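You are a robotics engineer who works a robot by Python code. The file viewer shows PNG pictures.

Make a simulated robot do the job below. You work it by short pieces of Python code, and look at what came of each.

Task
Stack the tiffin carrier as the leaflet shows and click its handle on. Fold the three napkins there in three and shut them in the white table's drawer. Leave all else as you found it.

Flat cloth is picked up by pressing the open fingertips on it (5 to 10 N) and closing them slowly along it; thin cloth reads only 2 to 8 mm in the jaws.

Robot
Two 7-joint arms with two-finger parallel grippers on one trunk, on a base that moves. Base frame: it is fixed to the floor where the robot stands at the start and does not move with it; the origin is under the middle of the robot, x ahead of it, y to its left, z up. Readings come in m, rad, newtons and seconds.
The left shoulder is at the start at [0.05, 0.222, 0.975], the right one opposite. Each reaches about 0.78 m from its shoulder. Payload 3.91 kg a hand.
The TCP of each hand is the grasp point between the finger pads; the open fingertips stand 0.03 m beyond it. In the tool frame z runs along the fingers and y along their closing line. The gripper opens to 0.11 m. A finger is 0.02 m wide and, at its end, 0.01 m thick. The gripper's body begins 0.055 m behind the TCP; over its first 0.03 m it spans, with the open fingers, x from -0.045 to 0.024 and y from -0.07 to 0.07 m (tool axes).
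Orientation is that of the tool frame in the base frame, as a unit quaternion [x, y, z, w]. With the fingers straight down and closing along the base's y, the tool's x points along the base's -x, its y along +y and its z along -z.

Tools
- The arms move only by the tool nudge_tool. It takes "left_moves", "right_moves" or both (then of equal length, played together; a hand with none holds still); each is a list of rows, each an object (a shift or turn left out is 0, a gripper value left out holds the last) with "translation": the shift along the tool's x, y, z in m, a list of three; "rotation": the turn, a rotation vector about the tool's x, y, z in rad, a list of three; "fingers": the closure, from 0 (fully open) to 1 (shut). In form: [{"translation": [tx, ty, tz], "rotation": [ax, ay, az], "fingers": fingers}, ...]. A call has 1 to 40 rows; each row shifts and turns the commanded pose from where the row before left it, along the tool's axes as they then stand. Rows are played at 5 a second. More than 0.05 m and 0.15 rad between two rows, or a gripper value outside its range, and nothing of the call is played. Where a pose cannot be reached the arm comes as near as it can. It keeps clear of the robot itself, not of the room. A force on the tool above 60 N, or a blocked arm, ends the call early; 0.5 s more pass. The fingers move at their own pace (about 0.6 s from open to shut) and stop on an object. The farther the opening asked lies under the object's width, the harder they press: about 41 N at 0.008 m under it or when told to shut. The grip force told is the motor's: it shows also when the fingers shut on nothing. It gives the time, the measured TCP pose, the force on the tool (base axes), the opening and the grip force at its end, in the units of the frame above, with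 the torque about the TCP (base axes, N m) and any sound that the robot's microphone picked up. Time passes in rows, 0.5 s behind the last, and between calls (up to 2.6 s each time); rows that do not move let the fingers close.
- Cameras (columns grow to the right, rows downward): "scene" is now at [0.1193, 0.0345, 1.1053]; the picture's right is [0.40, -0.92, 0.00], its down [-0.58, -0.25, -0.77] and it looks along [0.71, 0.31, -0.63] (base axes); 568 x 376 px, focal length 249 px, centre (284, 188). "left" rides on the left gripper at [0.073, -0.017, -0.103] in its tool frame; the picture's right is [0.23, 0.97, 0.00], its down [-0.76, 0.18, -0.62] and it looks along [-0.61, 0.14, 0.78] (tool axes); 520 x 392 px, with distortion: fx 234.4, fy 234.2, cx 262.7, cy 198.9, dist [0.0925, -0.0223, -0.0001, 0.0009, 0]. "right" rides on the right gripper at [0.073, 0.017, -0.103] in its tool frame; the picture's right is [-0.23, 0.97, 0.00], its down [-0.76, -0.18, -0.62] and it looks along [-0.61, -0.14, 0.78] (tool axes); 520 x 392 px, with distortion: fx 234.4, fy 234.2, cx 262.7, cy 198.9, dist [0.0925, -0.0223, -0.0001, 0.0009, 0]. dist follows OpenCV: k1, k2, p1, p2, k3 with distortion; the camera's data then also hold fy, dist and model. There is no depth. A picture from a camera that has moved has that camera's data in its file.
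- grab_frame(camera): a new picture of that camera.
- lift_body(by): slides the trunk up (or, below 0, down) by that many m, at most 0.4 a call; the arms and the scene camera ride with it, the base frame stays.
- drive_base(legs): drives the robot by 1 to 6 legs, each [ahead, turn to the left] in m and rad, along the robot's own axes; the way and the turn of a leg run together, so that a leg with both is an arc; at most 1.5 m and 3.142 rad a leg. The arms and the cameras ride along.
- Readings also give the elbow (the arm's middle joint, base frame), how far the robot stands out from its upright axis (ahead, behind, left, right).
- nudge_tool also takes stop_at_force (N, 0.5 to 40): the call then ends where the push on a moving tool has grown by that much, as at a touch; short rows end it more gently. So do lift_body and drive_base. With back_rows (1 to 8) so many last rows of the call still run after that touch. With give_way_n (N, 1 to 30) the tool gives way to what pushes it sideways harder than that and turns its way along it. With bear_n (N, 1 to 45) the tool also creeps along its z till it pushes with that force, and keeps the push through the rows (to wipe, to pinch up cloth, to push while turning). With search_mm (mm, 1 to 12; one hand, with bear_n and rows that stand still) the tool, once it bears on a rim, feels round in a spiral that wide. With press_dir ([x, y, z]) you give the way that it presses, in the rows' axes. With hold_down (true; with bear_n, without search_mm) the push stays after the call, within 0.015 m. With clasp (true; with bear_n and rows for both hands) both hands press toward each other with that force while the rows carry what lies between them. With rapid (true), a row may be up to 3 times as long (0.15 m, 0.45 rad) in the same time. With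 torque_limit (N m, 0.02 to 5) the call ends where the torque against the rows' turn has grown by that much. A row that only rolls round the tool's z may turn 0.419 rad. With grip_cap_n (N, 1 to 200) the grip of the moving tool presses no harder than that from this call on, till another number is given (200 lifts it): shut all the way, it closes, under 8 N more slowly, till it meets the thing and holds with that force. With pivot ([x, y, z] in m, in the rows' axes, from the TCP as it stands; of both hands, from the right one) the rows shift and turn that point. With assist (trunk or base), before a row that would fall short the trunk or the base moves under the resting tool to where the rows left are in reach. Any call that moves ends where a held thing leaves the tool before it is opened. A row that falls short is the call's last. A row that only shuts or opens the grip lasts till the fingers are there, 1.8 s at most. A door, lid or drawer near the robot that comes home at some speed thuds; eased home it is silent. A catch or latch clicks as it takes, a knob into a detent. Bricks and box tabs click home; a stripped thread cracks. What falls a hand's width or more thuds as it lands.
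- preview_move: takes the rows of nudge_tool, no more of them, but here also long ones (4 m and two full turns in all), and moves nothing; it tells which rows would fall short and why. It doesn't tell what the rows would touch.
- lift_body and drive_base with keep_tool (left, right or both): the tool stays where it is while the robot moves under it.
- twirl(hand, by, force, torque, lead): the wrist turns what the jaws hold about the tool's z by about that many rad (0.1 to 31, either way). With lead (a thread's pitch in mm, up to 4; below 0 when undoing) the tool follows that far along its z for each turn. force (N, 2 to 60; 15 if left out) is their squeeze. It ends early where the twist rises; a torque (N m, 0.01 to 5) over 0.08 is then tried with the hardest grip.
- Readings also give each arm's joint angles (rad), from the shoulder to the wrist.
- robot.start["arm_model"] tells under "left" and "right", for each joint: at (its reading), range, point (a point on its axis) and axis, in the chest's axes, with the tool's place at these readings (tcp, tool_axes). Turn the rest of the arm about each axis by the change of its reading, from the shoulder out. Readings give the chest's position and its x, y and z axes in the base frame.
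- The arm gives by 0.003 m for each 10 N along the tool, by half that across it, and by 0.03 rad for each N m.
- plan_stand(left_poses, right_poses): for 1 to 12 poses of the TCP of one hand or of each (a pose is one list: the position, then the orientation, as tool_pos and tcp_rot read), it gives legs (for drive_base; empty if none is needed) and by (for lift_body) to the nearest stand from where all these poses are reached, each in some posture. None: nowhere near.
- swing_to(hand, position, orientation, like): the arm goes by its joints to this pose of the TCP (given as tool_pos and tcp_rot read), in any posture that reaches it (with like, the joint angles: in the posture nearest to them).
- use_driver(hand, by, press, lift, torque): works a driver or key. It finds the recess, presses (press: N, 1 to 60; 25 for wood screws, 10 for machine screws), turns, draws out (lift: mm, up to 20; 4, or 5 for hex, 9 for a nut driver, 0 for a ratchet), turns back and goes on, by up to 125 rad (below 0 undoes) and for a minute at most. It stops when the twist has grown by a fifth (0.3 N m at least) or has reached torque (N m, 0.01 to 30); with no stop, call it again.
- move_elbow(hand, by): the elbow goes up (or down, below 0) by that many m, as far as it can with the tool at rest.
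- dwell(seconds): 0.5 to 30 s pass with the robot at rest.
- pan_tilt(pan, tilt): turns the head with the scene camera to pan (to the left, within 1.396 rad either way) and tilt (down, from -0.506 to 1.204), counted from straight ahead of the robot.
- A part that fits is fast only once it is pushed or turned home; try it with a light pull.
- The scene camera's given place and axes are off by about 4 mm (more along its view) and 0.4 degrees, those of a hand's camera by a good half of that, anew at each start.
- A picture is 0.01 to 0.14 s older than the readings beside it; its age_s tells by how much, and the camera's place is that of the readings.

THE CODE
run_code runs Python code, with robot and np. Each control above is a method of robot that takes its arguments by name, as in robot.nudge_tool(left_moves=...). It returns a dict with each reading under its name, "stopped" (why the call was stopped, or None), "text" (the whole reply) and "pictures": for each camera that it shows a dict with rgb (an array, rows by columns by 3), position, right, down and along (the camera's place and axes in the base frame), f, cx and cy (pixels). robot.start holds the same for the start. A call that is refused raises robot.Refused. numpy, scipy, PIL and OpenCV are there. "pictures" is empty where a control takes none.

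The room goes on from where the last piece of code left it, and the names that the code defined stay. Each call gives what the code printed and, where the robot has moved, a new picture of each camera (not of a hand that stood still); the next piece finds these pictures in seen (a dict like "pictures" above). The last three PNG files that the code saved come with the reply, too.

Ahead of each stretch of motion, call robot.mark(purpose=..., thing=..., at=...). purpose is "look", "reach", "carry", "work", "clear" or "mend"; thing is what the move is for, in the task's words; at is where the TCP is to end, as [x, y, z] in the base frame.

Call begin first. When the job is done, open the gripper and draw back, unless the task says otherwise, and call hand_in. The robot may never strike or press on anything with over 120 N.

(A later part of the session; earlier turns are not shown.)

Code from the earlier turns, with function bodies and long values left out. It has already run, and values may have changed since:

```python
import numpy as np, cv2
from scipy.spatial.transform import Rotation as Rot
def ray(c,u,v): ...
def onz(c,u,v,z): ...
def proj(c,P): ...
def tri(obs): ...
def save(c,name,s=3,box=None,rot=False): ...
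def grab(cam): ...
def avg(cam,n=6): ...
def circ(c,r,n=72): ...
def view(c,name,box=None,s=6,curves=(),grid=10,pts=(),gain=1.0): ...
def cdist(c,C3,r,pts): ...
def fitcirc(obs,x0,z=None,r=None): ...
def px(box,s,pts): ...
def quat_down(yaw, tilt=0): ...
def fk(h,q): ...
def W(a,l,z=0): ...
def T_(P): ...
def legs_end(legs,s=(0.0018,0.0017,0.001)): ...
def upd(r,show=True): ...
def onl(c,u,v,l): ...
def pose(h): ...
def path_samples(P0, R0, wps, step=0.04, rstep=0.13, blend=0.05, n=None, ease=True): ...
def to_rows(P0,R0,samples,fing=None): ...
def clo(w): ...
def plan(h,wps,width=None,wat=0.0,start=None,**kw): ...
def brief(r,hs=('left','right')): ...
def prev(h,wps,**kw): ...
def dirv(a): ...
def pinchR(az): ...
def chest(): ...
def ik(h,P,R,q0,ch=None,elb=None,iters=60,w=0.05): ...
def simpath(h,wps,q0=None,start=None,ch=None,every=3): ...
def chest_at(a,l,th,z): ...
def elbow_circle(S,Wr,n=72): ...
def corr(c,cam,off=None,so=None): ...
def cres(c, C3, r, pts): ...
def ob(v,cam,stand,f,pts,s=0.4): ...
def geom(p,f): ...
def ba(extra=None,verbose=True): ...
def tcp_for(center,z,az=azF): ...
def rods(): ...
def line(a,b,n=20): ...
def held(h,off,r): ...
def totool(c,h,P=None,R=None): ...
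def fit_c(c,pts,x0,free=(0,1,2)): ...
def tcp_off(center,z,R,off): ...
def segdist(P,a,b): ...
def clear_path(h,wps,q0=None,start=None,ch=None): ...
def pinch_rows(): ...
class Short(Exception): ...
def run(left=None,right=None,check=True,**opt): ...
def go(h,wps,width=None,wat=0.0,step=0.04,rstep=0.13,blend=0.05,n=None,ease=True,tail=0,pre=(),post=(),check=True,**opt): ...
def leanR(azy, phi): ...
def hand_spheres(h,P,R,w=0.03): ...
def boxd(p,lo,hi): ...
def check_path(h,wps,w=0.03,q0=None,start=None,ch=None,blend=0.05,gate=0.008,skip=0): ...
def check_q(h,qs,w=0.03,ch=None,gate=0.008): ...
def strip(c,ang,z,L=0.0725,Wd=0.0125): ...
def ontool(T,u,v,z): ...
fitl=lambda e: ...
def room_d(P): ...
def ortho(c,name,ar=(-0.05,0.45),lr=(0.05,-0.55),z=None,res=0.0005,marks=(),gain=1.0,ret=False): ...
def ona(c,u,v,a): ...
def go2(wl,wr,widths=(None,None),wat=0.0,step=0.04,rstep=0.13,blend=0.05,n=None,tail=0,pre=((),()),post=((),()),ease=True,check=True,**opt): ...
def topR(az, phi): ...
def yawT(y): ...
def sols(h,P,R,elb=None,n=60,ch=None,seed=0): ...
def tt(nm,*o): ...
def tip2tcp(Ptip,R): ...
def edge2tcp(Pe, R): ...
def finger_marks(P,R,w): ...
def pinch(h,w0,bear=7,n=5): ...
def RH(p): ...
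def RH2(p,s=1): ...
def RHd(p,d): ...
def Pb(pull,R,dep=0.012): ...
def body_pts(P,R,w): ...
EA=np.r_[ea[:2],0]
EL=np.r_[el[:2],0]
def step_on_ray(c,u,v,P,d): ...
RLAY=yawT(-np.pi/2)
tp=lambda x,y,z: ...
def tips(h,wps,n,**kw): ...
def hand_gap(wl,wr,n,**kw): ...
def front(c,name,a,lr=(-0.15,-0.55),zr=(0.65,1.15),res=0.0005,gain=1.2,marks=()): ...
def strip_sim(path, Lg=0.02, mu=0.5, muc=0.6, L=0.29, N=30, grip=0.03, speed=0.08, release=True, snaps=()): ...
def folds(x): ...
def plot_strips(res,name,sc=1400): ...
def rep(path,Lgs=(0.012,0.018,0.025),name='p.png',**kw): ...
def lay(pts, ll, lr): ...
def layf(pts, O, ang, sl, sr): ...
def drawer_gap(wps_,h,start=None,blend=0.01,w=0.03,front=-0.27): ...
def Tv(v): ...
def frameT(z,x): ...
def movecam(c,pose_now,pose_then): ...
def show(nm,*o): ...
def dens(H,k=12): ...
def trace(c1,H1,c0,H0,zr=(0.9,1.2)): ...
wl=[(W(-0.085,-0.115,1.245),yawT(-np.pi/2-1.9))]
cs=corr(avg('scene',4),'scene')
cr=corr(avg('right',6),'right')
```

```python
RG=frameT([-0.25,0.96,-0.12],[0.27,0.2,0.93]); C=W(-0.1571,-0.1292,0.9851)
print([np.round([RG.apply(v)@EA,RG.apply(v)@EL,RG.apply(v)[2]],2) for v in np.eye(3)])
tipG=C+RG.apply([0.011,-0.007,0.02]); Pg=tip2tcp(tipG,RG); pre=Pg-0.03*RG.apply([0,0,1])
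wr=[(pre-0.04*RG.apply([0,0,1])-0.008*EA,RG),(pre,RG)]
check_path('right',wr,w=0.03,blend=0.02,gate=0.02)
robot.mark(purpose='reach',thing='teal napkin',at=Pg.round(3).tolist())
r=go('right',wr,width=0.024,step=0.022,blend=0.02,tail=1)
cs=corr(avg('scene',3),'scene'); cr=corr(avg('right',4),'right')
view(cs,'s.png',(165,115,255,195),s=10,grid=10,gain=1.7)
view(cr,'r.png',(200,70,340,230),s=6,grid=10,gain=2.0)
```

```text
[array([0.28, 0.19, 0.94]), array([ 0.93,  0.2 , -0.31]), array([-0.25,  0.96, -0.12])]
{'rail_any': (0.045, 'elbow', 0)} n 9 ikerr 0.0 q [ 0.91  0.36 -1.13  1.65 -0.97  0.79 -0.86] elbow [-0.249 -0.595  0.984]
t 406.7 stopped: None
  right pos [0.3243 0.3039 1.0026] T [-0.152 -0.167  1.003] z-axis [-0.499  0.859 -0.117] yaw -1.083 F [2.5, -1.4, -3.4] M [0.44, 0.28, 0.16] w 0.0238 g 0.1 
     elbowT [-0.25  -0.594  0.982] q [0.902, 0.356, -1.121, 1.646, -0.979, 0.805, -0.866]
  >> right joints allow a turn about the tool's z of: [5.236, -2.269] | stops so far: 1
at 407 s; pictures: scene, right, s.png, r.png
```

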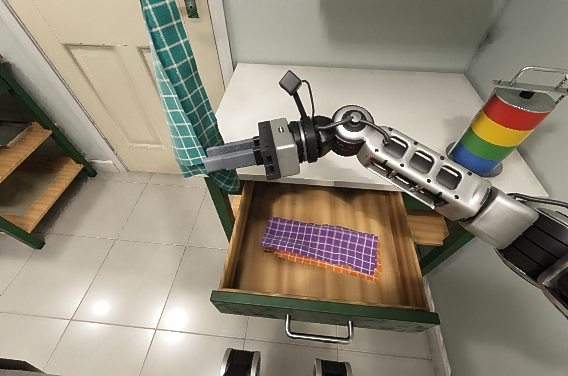

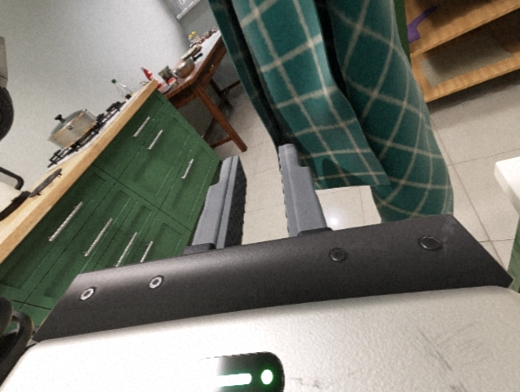

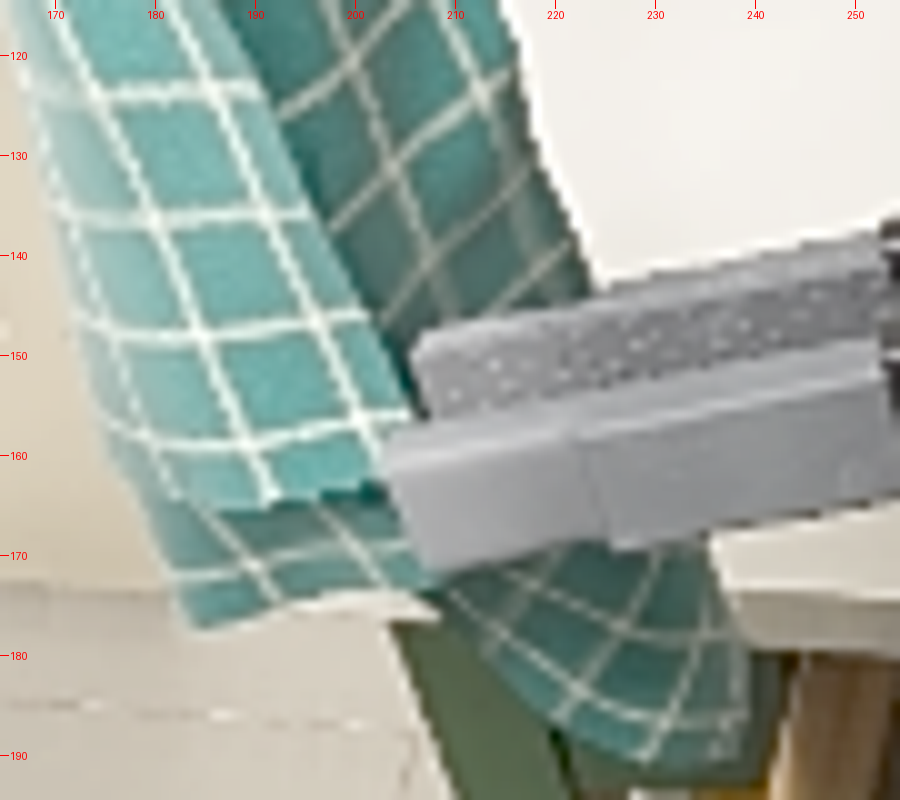

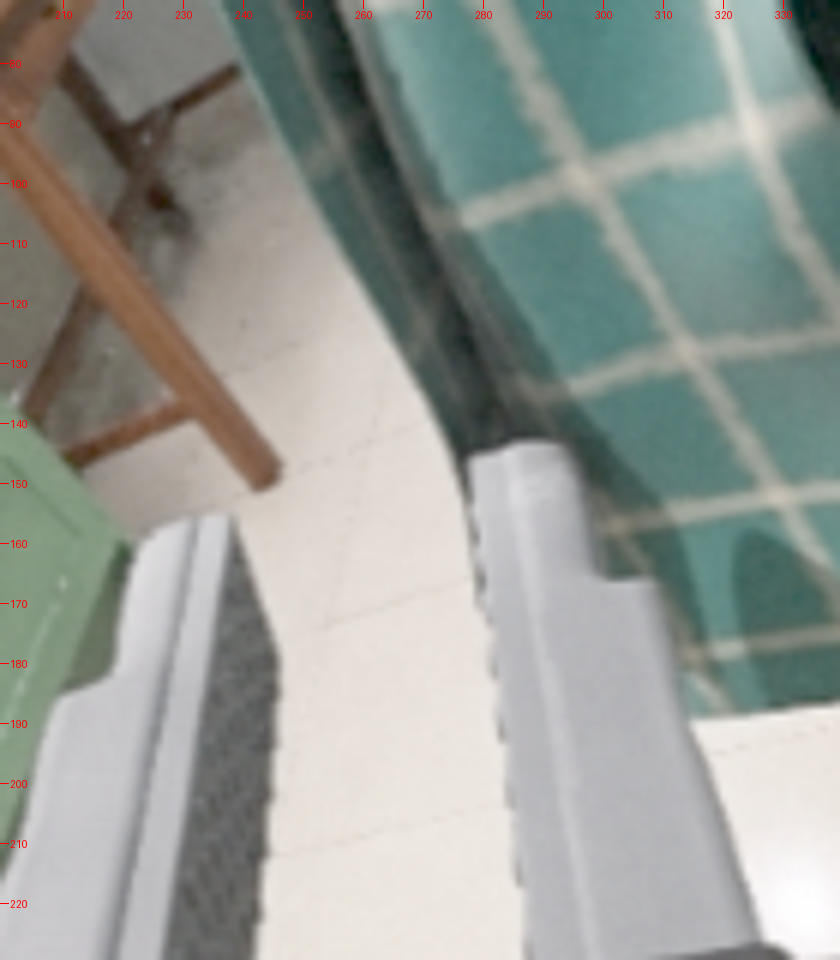

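```python
cs=corr(avg('scene',4),'scene'); cr=corr(avg('right',4),'right'); P,R=pose('right')
view(cs,'s.png',(175,115,235,180),s=14,grid=10,gain=1.7)
view(cr,'r.png',(225,60,320,195),s=7,grid=10,gain=2.2)
Xs=trace(cs,[(205.5,155.5),(201,146),(195.5,135.5),(190.5,123.5)],cr,[(280,172),(278,162),(276,152),(272.5,141),(268,133),(260,117),(252,102),(244,86),(236,70),(228,52)],zr=(0.95,1.1))
print([R.inv().apply(X-P).round(4).tolist() for X in Xs])
```

```text
(205.5, 155.5) [276.8 156.2] 0.2 [-0.15   -0.1348  0.9963]
(201, 146) [267.3 131.7] 0.4 [-0.1476 -0.1316  1.0131]
(195.5, 135.5) [250.7  99.3] 0.3 [-0.1472 -0.1285  1.0327]
(190.5, 123.5) [232.  61.] 0.1 [-0.1457 -0.1265  1.0521]
[[0.0006, 0.0104, 0.0313], [0.0177, 0.0081, 0.0318], [0.0369, 0.0031, 0.0324], [0.056, -0.001, 0.0317]]
at 407 s; pictures: s.png, r.png
```

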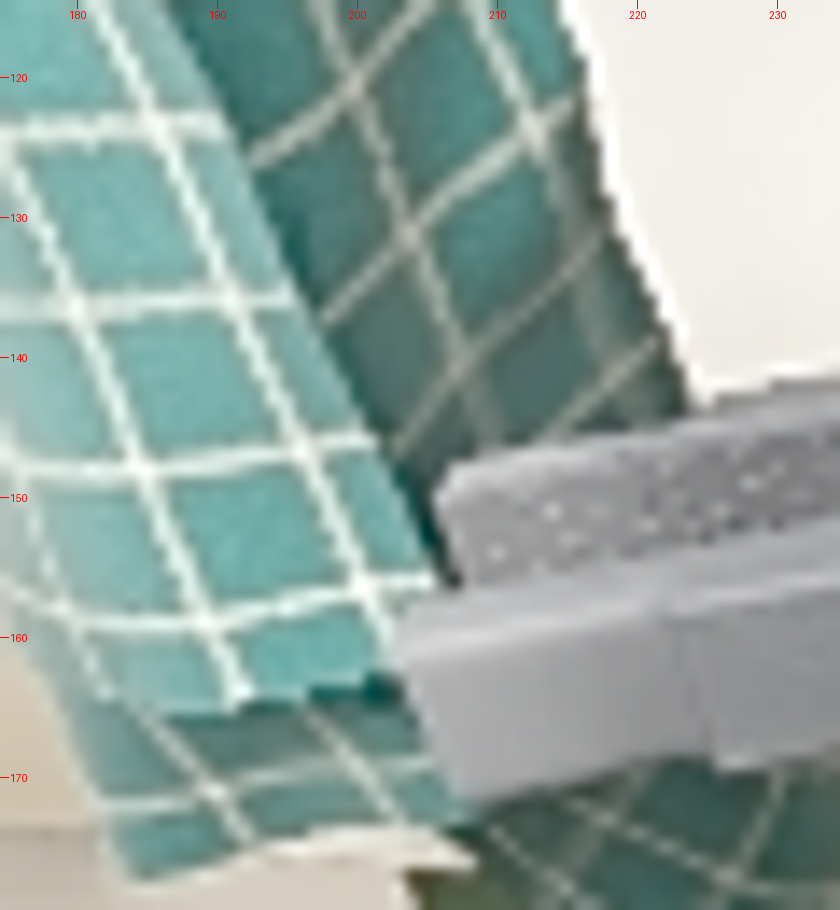

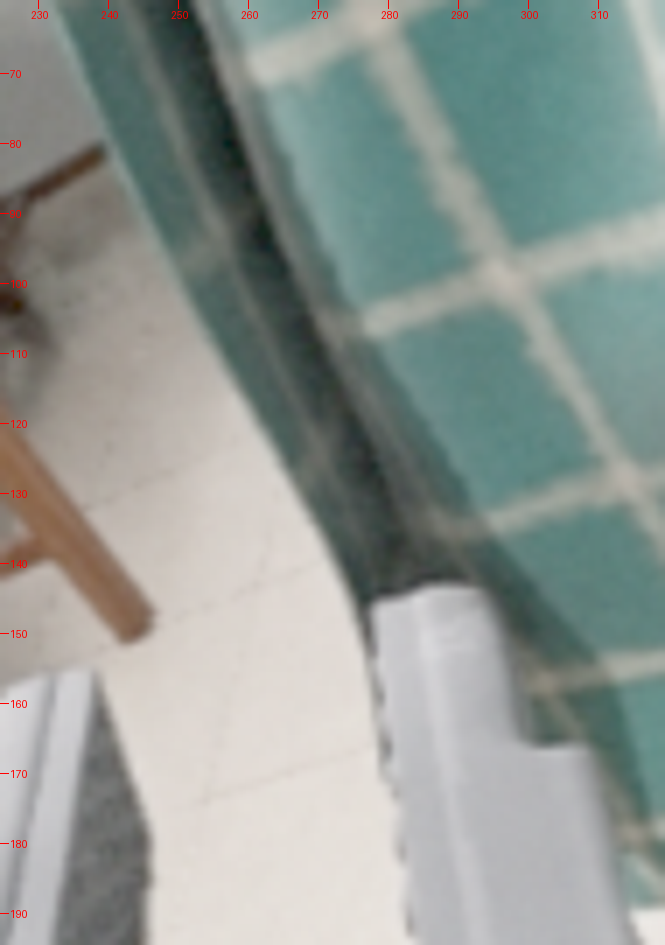

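```python
P,R=pose('right')
rows=[{'translation':[0.001,0.004,0.001]},{'translation':[0.001,0.001,0.007]},{'translation':[0,0,0.007]},{'translation':[0,0,0.004]},{}]
r=run(right=rows)
cs=corr(avg('scene',3),'scene'); cr=corr(avg('right',3),'right')
view(cs,'s.png',(165,115,235,185),s=13,grid=10,gain=1.7)
view(cr,'r.png',(205,70,325,220),s=6.5,grid=10,gain=2.2)
```

```text
t 407.8 stopped: None
  right pos [0.3197 0.3233 1.001 ] T [-0.151 -0.147  1.001] z-axis [-0.499  0.859 -0.117] yaw -1.083 F [1.3, -2.0, -3.3] M [0.53, 0.18, -0.07] w 0.0238 g 0.0 
     elbowT [-0.245 -0.577  0.981] q [0.913, 0.298, -1.14, 1.602, -0.998, 0.784, -0.862]
  >> right joints allow a turn about the tool's z of: [5.236, -2.269] | stops so far: 1
at 408 s; pictures: scene, right, s.png, r.png
```

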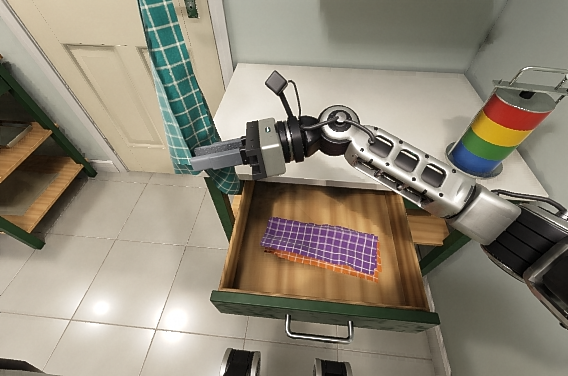

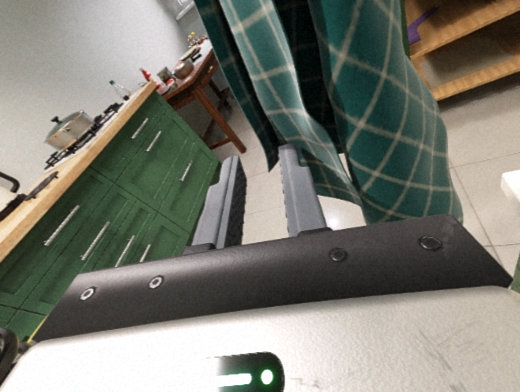

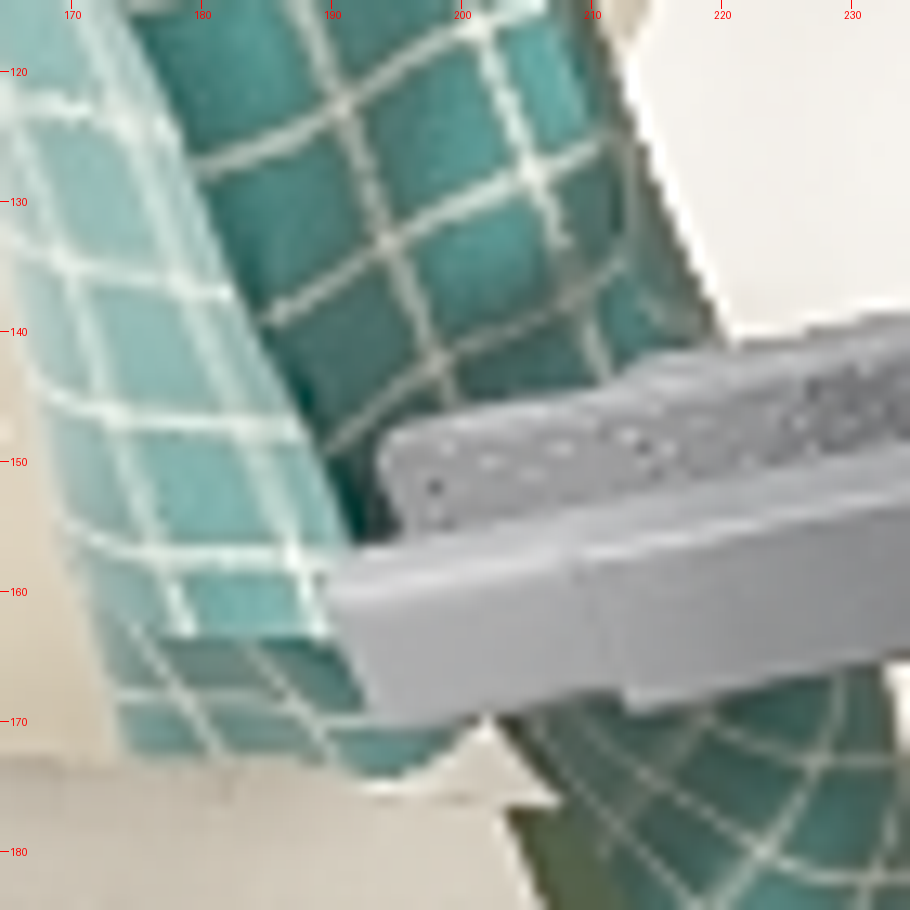

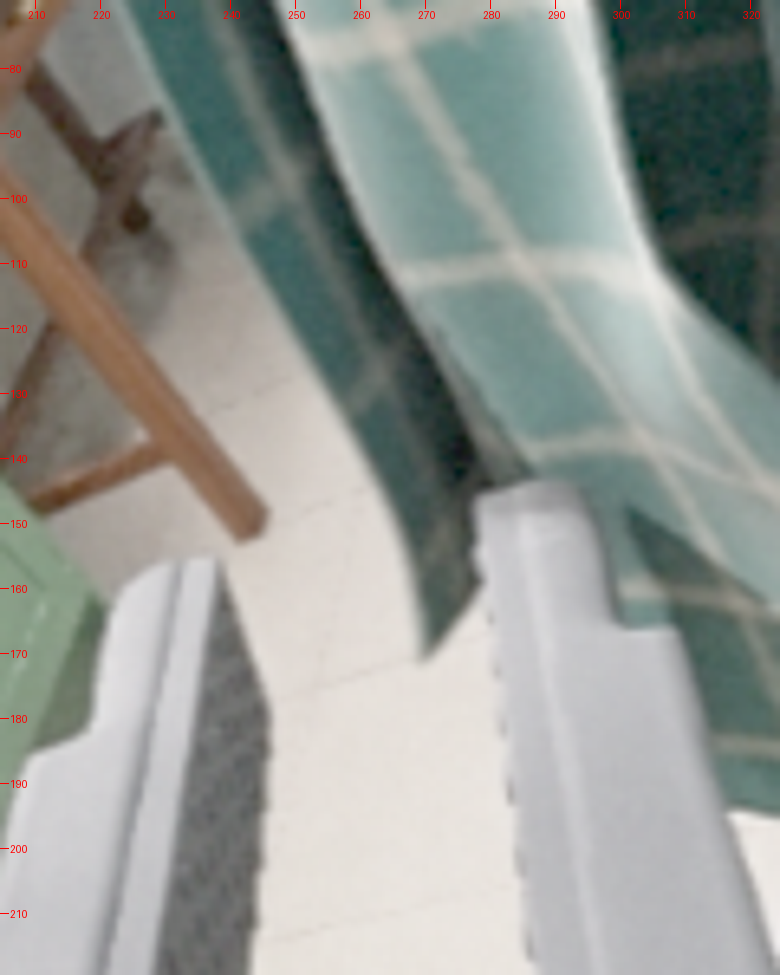

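```python
rows=[{'translation':[-0.001,-0.005,0.0]},{'translation':[-0.001,-0.006,0.0]},{'translation':[0,-0.006,0.001]},{'translation':[0,-0.004,0.001]},{},{}]
r=run(right=rows)
cs=corr(avg('scene',3),'scene'); cr=corr(avg('right',3),'right')
view(cs,'s.png',(155,120,225,190),s=13,grid=10,gain=1.7)
view(cr,'r.png',(205,70,325,220),s=6.5,grid=10,gain=2.2)
```

```text
t 409.9 stopped: None
  right pos [0.3009 0.3153 1.0054] T [-0.171 -0.15   1.005] z-axis [-0.497  0.86  -0.117] yaw -1.085 F [2.4, -0.2, -3.9] M [0.48, 0.24, 0.15] w 0.0238 g 0.1 
     elbowT [-0.248 -0.589  0.981] q [0.909, 0.337, -1.164, 1.702, -1.03, 0.728, -0.805]
  >> right joints allow a turn about the tool's z of: [5.411, -2.269] | stops so far: 1
at 410 s; pictures: scene, right, s.png, r.png
```

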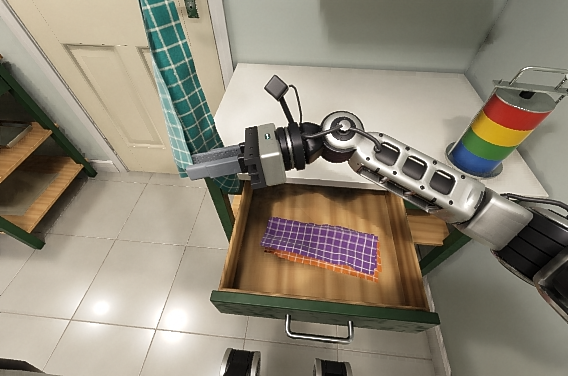

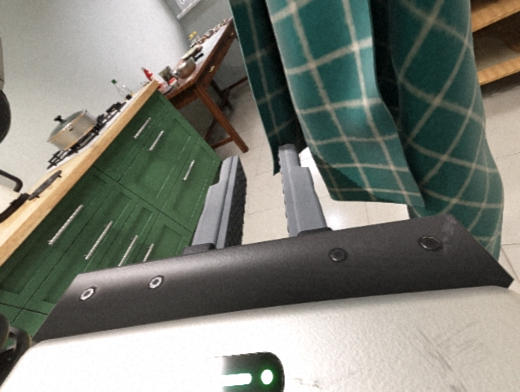

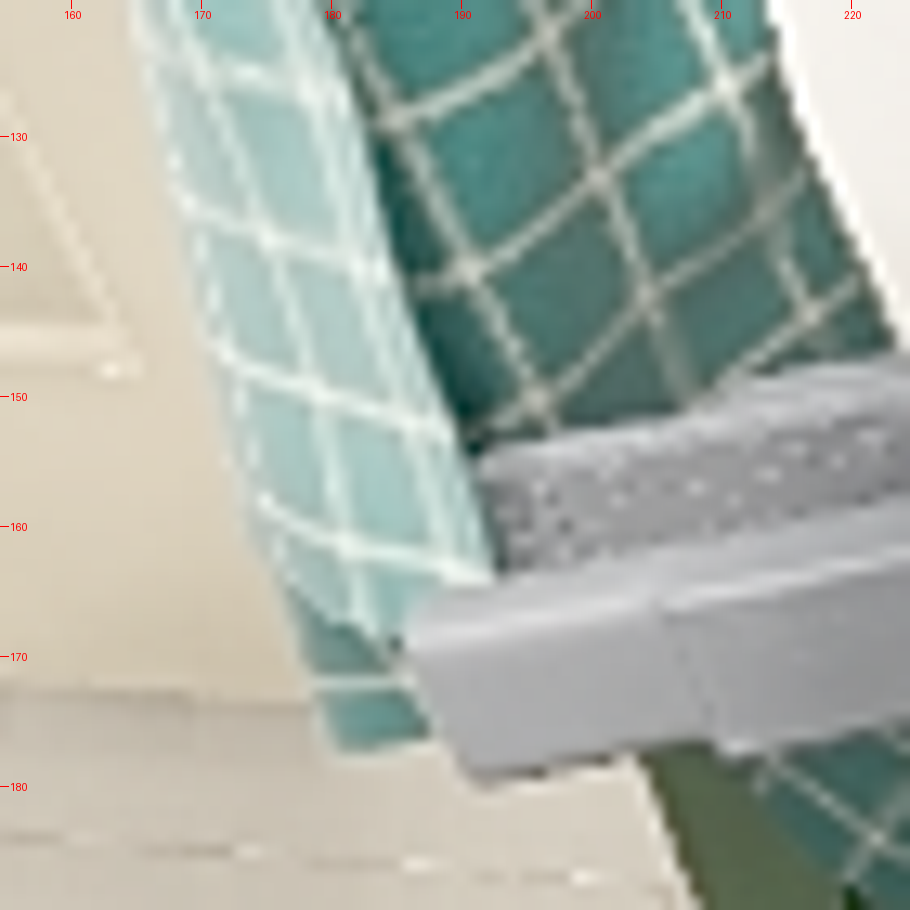

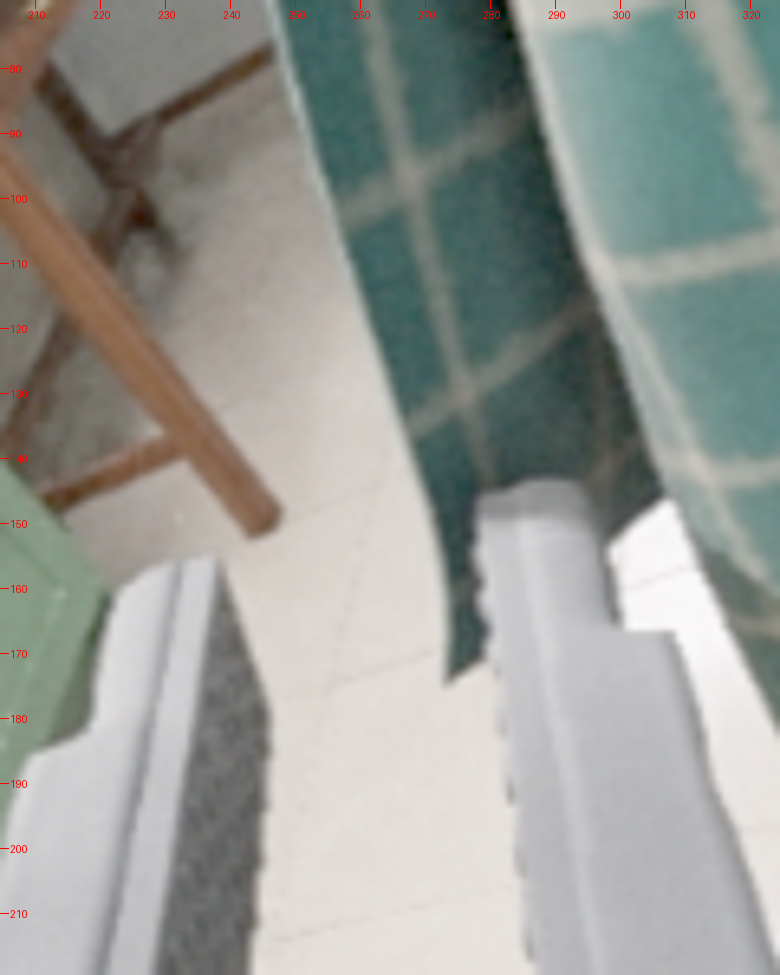

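```python
P,R=pose('right')
piv=np.array([0,0.012,0.03]); X=P+R.apply(piv)
R2=Rot.from_euler('z',-0.45)*R
X2=X+0.022*Tv([np.cos(1.12),np.sin(1.12),0])+np.array([0,0,-0.002])
wr=[(X2-R2.apply(piv),R2)]
check_path('right',wr,w=0.024,gate=0.02)
r=go('right',wr,n=7,tail=2)
cs=corr(avg('scene',3),'scene'); cr=corr(avg('right',3),'right')
view(cs,'s.png',(155,120,225,190),s=13,grid=10,gain=1.7)
view(cr,'r.png',(205,70,325,220),s=6.5,grid=10,gain=2.2)
```

```text
{} n 6 ikerr 0.0 q [ 0.78  0.32 -1.21  1.98 -2.32  0.42  0.38] elbow [-0.272 -0.583  0.951]
t 411.9 stopped: None
  right pos [0.2906 0.3377 1.003 ] T [-0.175 -0.126  1.003] z-axis [-0.074  0.99  -0.117] yaw -1.534 F [1.5, -1.0, -3.6] M [0.41, 0.1, 0.39] w 0.0238 g 0.1 
     elbowT [-0.272 -0.584  0.953] q [0.784, 0.323, -1.218, 1.974, -2.33, 0.417, 0.387]
  >> right joints allow a turn about the tool's z of: [2.269, -4.014] | stops so far: 1
at 412 s; pictures: scene, right, s.png, r.png
```

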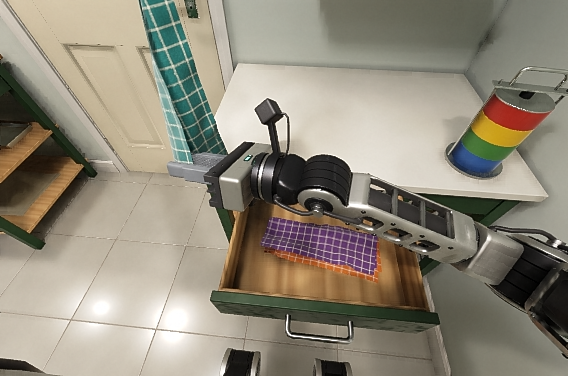

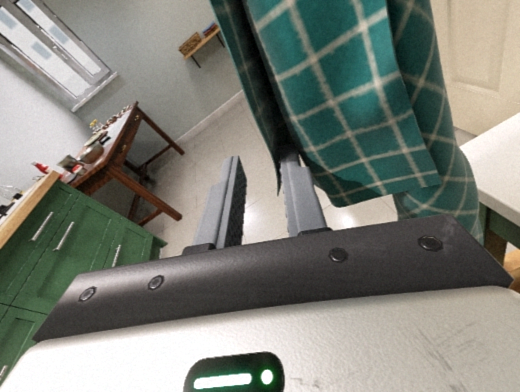

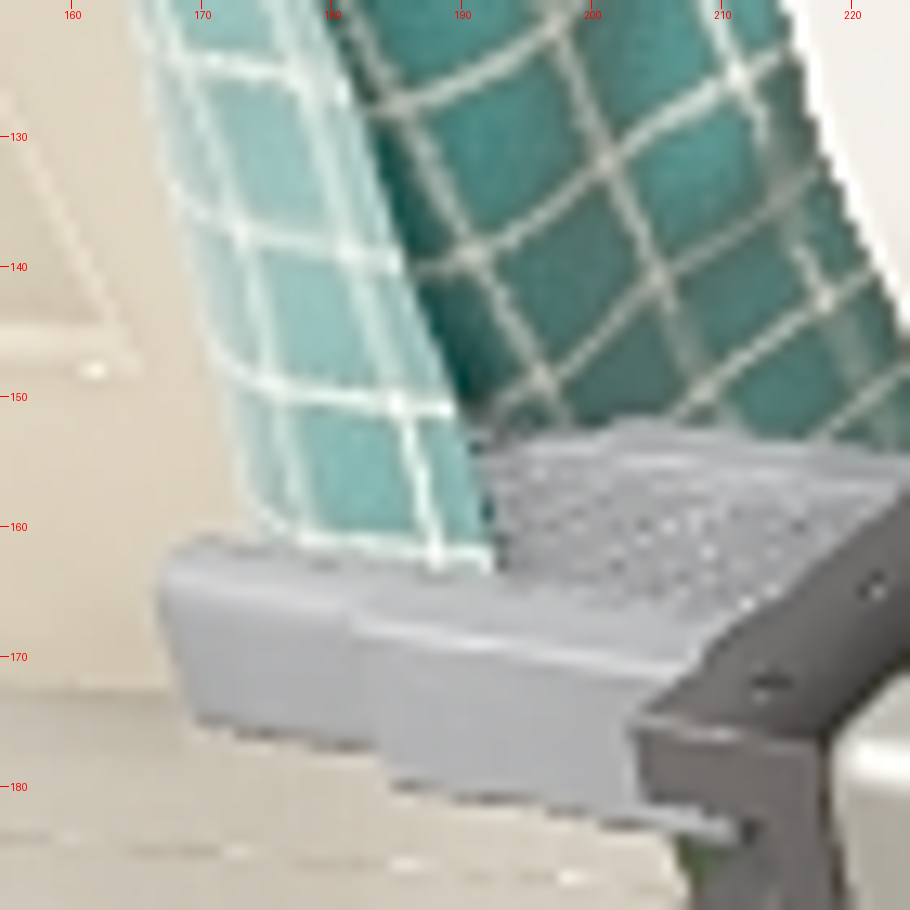

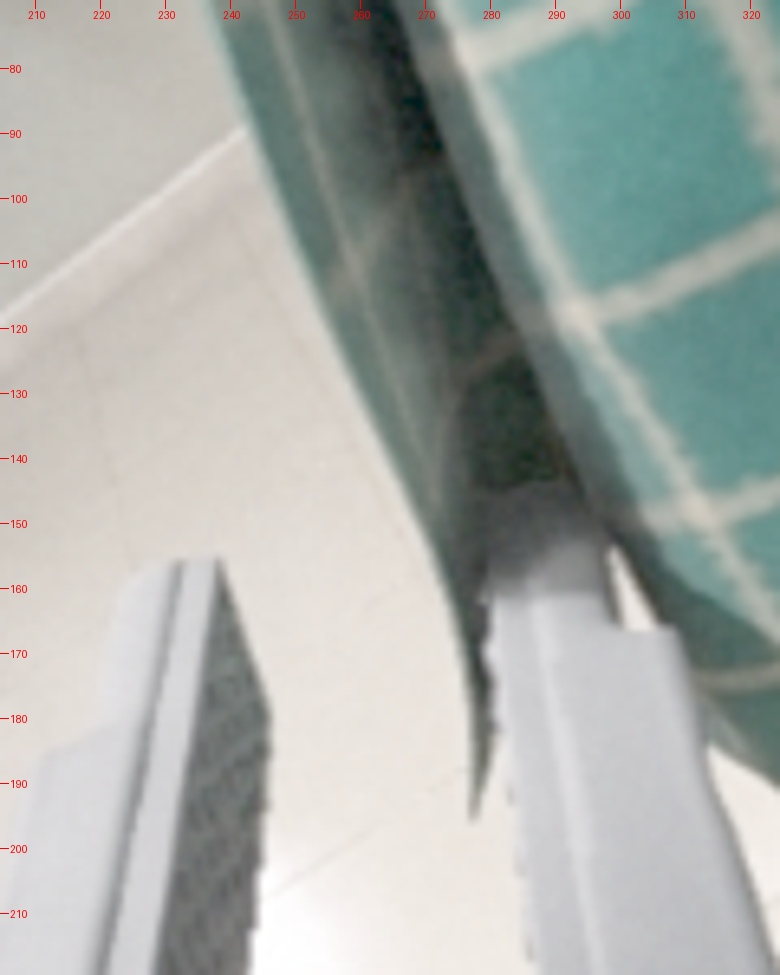

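```python
P,R=pose('right')
X=W(*tt('line1 hem',(cs,192.5,162),(cr,276,171))); print(R.inv().apply(X-P).round(4))
r=run(right=[{'translation':[0,0.005,-0.002],'fingers':clo(0.012)},{'fingers':1.0},{}])
wl=[(W(-0.10,-0.226,1.125),RLAY)]; wr=[(W(-0.15,-0.28,1.04),topR(1.55,0.9)),(W(-0.10,-0.471,1.125),RLAY)]
check_path('right',wr,w=0.003); simpath('left',wl,every=100)
n=22
print(robot.preview_move(left_moves=plan('left',wl,n=n),right_moves=plan('right',wr,n=n))['text'])
print(np.linalg.norm(tips('left',wl,n)-tips('right',wr,n),axis=1).round(3)); print(hand_gap(wl,wr,n).round(3))
cr=corr(avg('right',2),'right'); view(cr,'r.png',(200,70,340,230),s=6,grid=10,gain=2.0)
```

```text
line1 hem [-0.1647 -0.1184  0.9993] [[-1.1, -1.5], [0.6, 4.6]]
[0.0004 0.0095 0.0096]
t 412.6 stopped: None
  right pos [0.2959 0.3357 1.0014] T [-0.171 -0.129  1.001] z-axis [-0.074  0.99  -0.117] yaw -1.534 F [1.0, -0.5, -4.2] M [0.48, 0.14, 0.32] w 0.0016 g 41.0 
     elbowT [-0.269 -0.588  0.957] q [0.799, 0.337, -1.229, 1.963, -2.299, 0.394, 0.372]
  >> right joints allow a turn about the tool's z of: [2.443, -4.014] | stops so far: 1
{'rail': (0.079, 'elbow', 12), 'rail_any': (0.067, 'elbow', 11)} n 20 ikerr 0.0 q [ 1.91  0.75 -1.48  1.71 -1.27  1.85 -0.55] elbow [-0.261 -0.695  1.23 ]
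[-0.085 -0.118  1.242] elb [-0.276  0.07   1.324] [ 2.28  0.53 -1.72  1.32  2.12 -1.92 -2.59] 0.0
[-0.1   -0.226  1.125] elb [-0.264  0.01   1.344] [ 2.33  0.31 -2.05  1.56  2.3  -1.42 -0.56] 0.0
every row is in reach
[0.228 0.219 0.211 0.204 0.197 0.192 0.187 0.183 0.18  0.177 0.175 0.175
 0.176 0.178 0.183 0.189 0.196 0.205 0.215 0.226 0.239 0.245]
[0.148 0.138 0.131 0.124 0.12  0.113 0.101 0.092 0.083 0.076 0.069 0.064
 0.06  0.06  0.061 0.064 0.068 0.071 0.076 0.079 0.083 0.084]
at 413 s; pictures: scene, right, r.png
```

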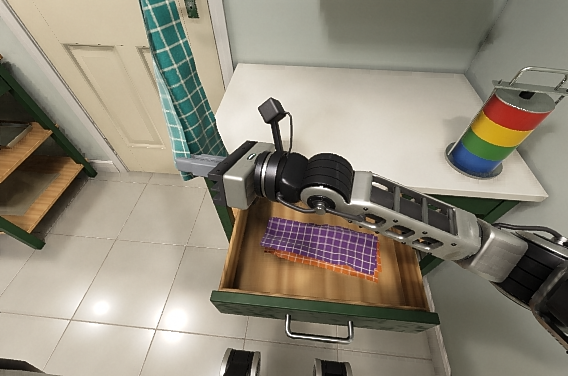

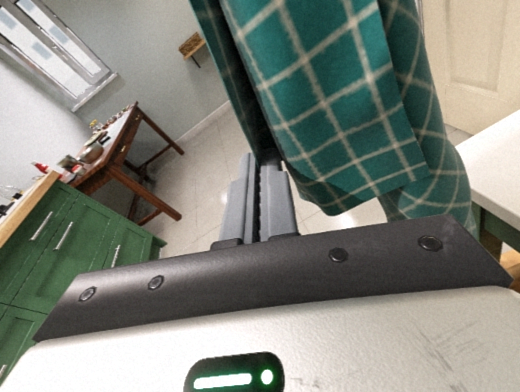

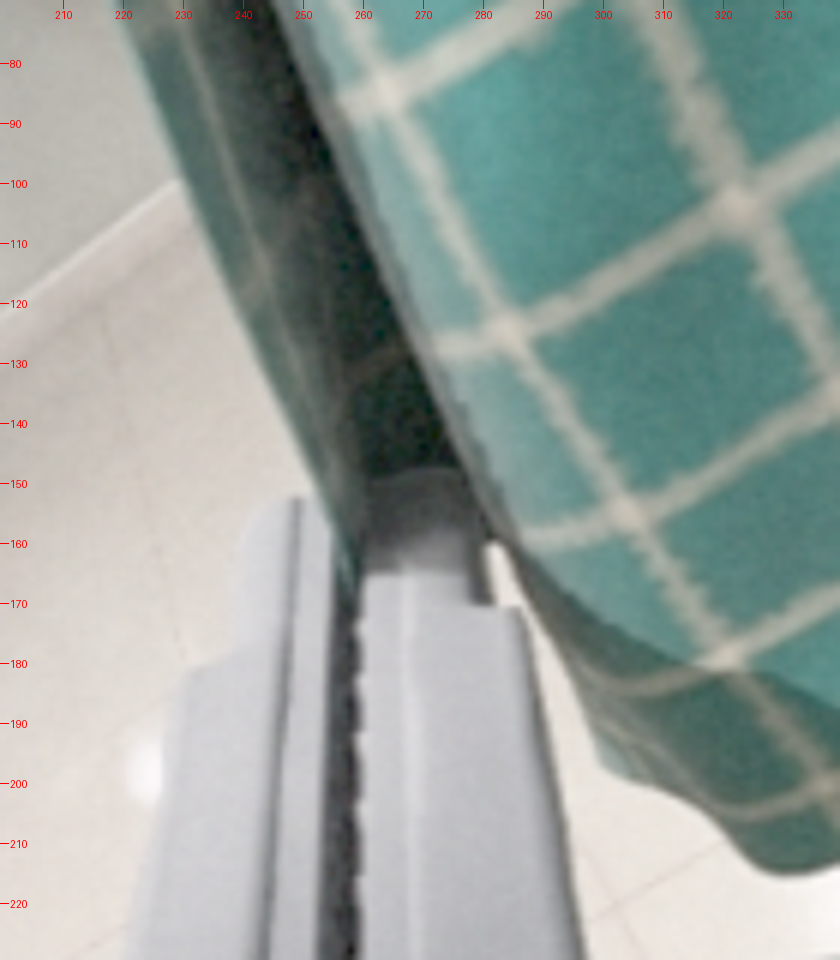

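```python
robot.mark(purpose='work',thing='teal napkin',at=wr[-1][0].round(3).tolist())
r=go2(wl,wr,n=22,tail=3)
cs=corr(grab('scene'),'scene')
front(cs,'f.png',-0.10,zr=(0.75,1.17),res=0.0004,gain=1.5)
```

```text
t 418.2 stopped: None
  left pos [0.3895 0.2609 1.1256] T [-0.1   -0.226  1.126] z-axis [ 0.001  0.004 -1.   ] yaw -1.303 F [-0.8, 0.6, 1.6] M [0.0, 0.0, -0.03] w 0.0016 g 41.1 
     elbowT [-0.266  0.007  1.348] q [2.344, 0.297, -2.073, 1.559, 2.314, -1.414, -0.562]
  right pos [0.4537 0.0247 1.127 ] T [-0.1   -0.471  1.127] z-axis [-0.001 -0.002 -1.   ] yaw -1.31 F [-1.8, -1.3, -1.8] M [0.24, -0.18, -0.14] w 0.0016 g 40.8 
     elbowT [-0.262 -0.695  1.236] q [1.934, 0.745, -1.508, 1.703, -1.255, 1.838, -0.555]
  >> left joints allow a turn about the tool's z of: [2.618, -3.84] | right joints allow a turn about the tool's z of: [3.665, -2.443] | stops so far: 1
at 418 s; pictures: scene, right, left, f.png
```

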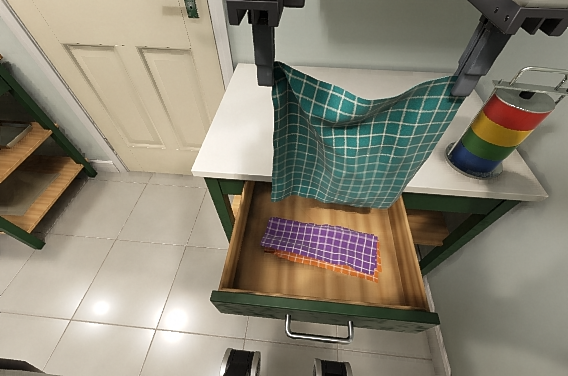

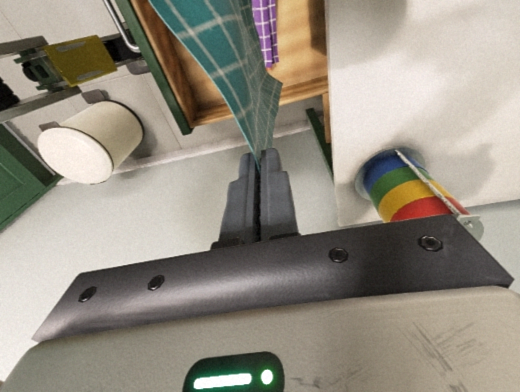

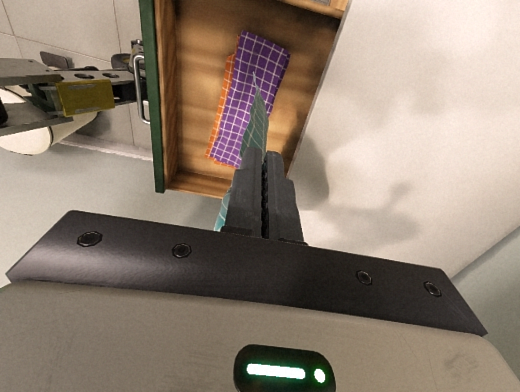

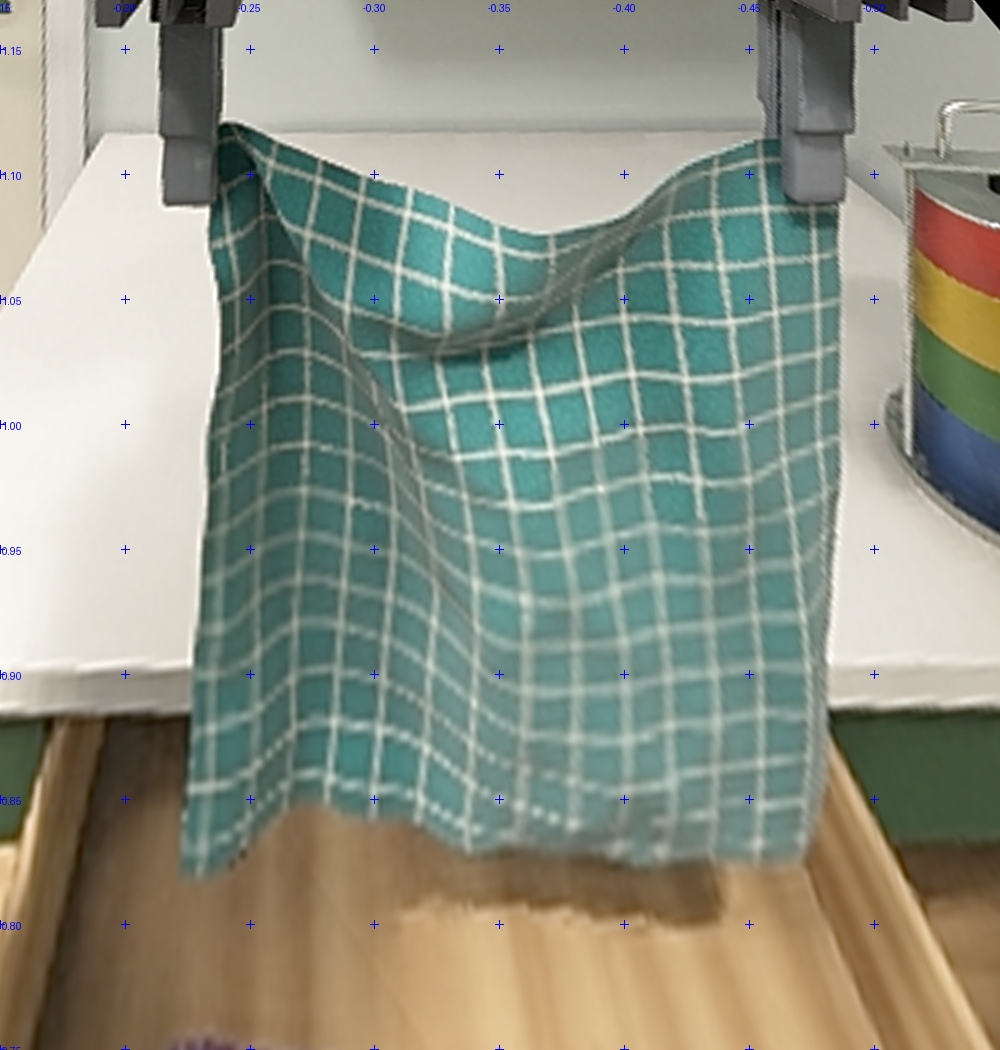

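```python
cL=np.array([0.010,0,0.012]); cR=np.array([-0.010,0,0.009]); DL=0.35
def layc(pts,O,ang,span=0.284):  # pts: (v, height of the held corners, tilt)
    u=np.array([np.sin(ang),-np.cos(ang)]); v=np.array([np.cos(ang),np.sin(ang)]); out=[]
    for s_,c_,d_ in ((0,cL,DL),(span,cR,0.0)):
        o=[]
        for a,z,t in pts:
            R=Rot.from_euler('z',ang)*RHd(np.pi/2-t,d_); p=np.array(O)+s_*u+a*v; o.append((W(p[0],p[1],z)-R.apply(c_),R))
        out.append(o)
    return out
O=(-0.060,-0.203); ang=-0.085
wl,wr=layc([(0.0,1.06,0),(0.012,0.985,0)],O,ang)
g=hand_gap(wl,wr,12); print(g.round(3)); assert g.min()>0.025
check_path('right',wr,w=0.003)
robot.mark(purpose='carry',thing='teal napkin',at=wr[-1][0].round(3).tolist())
r=go2(wl,wr,n=12,tail=3)
cs=corr(grab('scene'),'scene'); cl=corr(grab('left'),'left'); cr=corr(grab('right'),'right')
front(cs,'f.png',-0.06,zr=(0.6,1.02),res=0.0004,gain=1.5)
view(cl,'l.png',(190,20,350,220),s=4.5,grid=10,gain=1.5)
```

```text
[0.081 0.077 0.073 0.07  0.065 0.06  0.055 0.054 0.053 0.05  0.048 0.047]
{'rail': (0.084, 'elbow', 6), 'rail_any': (0.074, 'elbow', 7)} n 8 ikerr 0.0 q [ 1.7   0.77 -1.64  1.73 -1.48  1.58 -0.53] elbow [-0.254 -0.701  1.18 ]
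t 421.4 stopped: None
  left pos [0.4365 0.2817 0.9925] T [-0.049 -0.218  0.992] z-axis [-0.058  0.333 -0.941] yaw -1.391 F [-0.9, -0.1, -0.1] M [0.07, -0.18, 0.07] w 0.0016 g 40.6 
     elbowT [-0.208 -0.059  1.272] q [2.023, 0.07, -2.171, 1.372, 1.972, -1.461, -0.571]
  right pos [0.4834 0.026  0.9929] T [-0.071 -0.477  0.993] z-axis [-0.003 -0.    -1.   ] yaw -1.384 F [-0.8, -2.0, -0.2] M [0.32, 0.02, 0.05] w 0.0016 g 41.1 
     elbowT [-0.253 -0.7    1.177] q [1.686, 0.771, -1.623, 1.724, -1.482, 1.588, -0.539]
  >> left joints allow a turn about the tool's z of: [2.443, -3.665] | right joints allow a turn about the tool's z of: [3.491, -2.443] | stops so far: 1
at 422 s; pictures: scene, right, left, f.png, l.png
```

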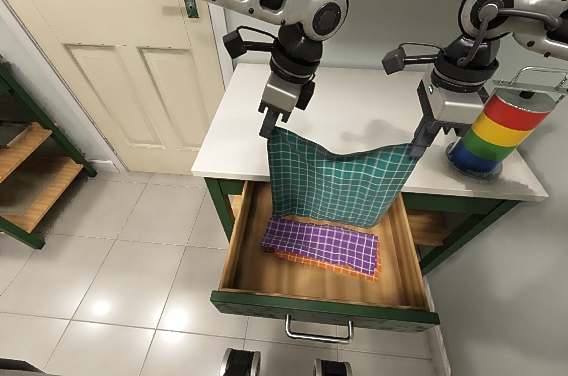

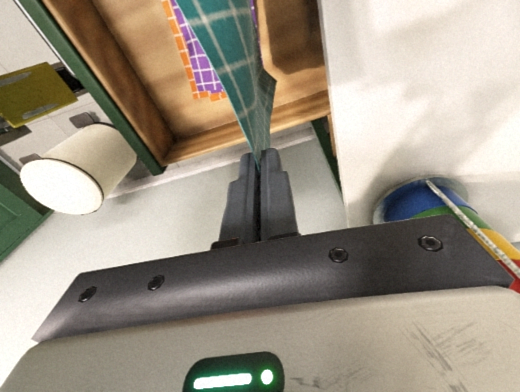

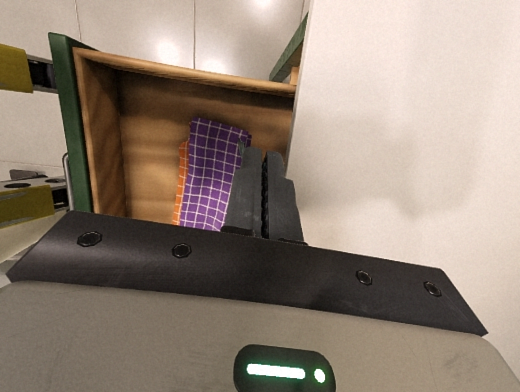

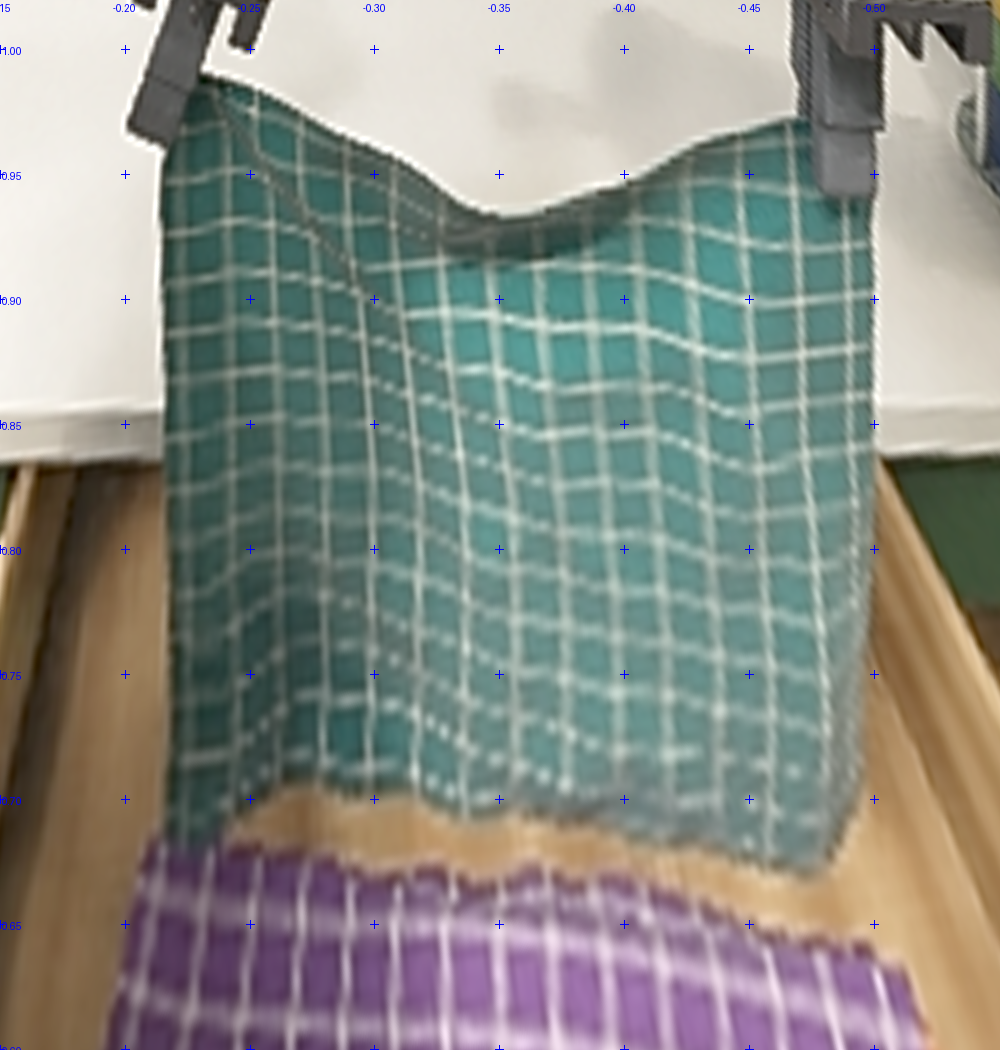

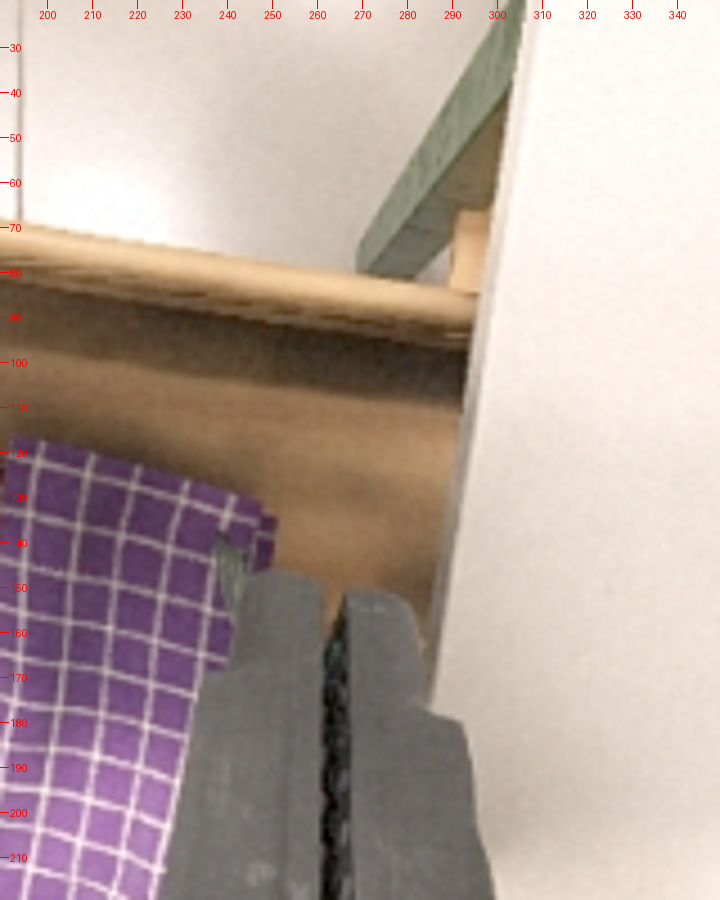

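```python
import inspect
cs=corr(avg('scene'),'scene'); cl=corr(avg('left'),'left'); cr=corr(avg('right'),'right')
view(cs,'s.png',s=2,grid=50); view(cl,'l.png',s=2,grid=50); view(cr,'r.png',s=2,grid=50)
```

```text
at 422 s; pictures: s.png, l.png, r.png
```

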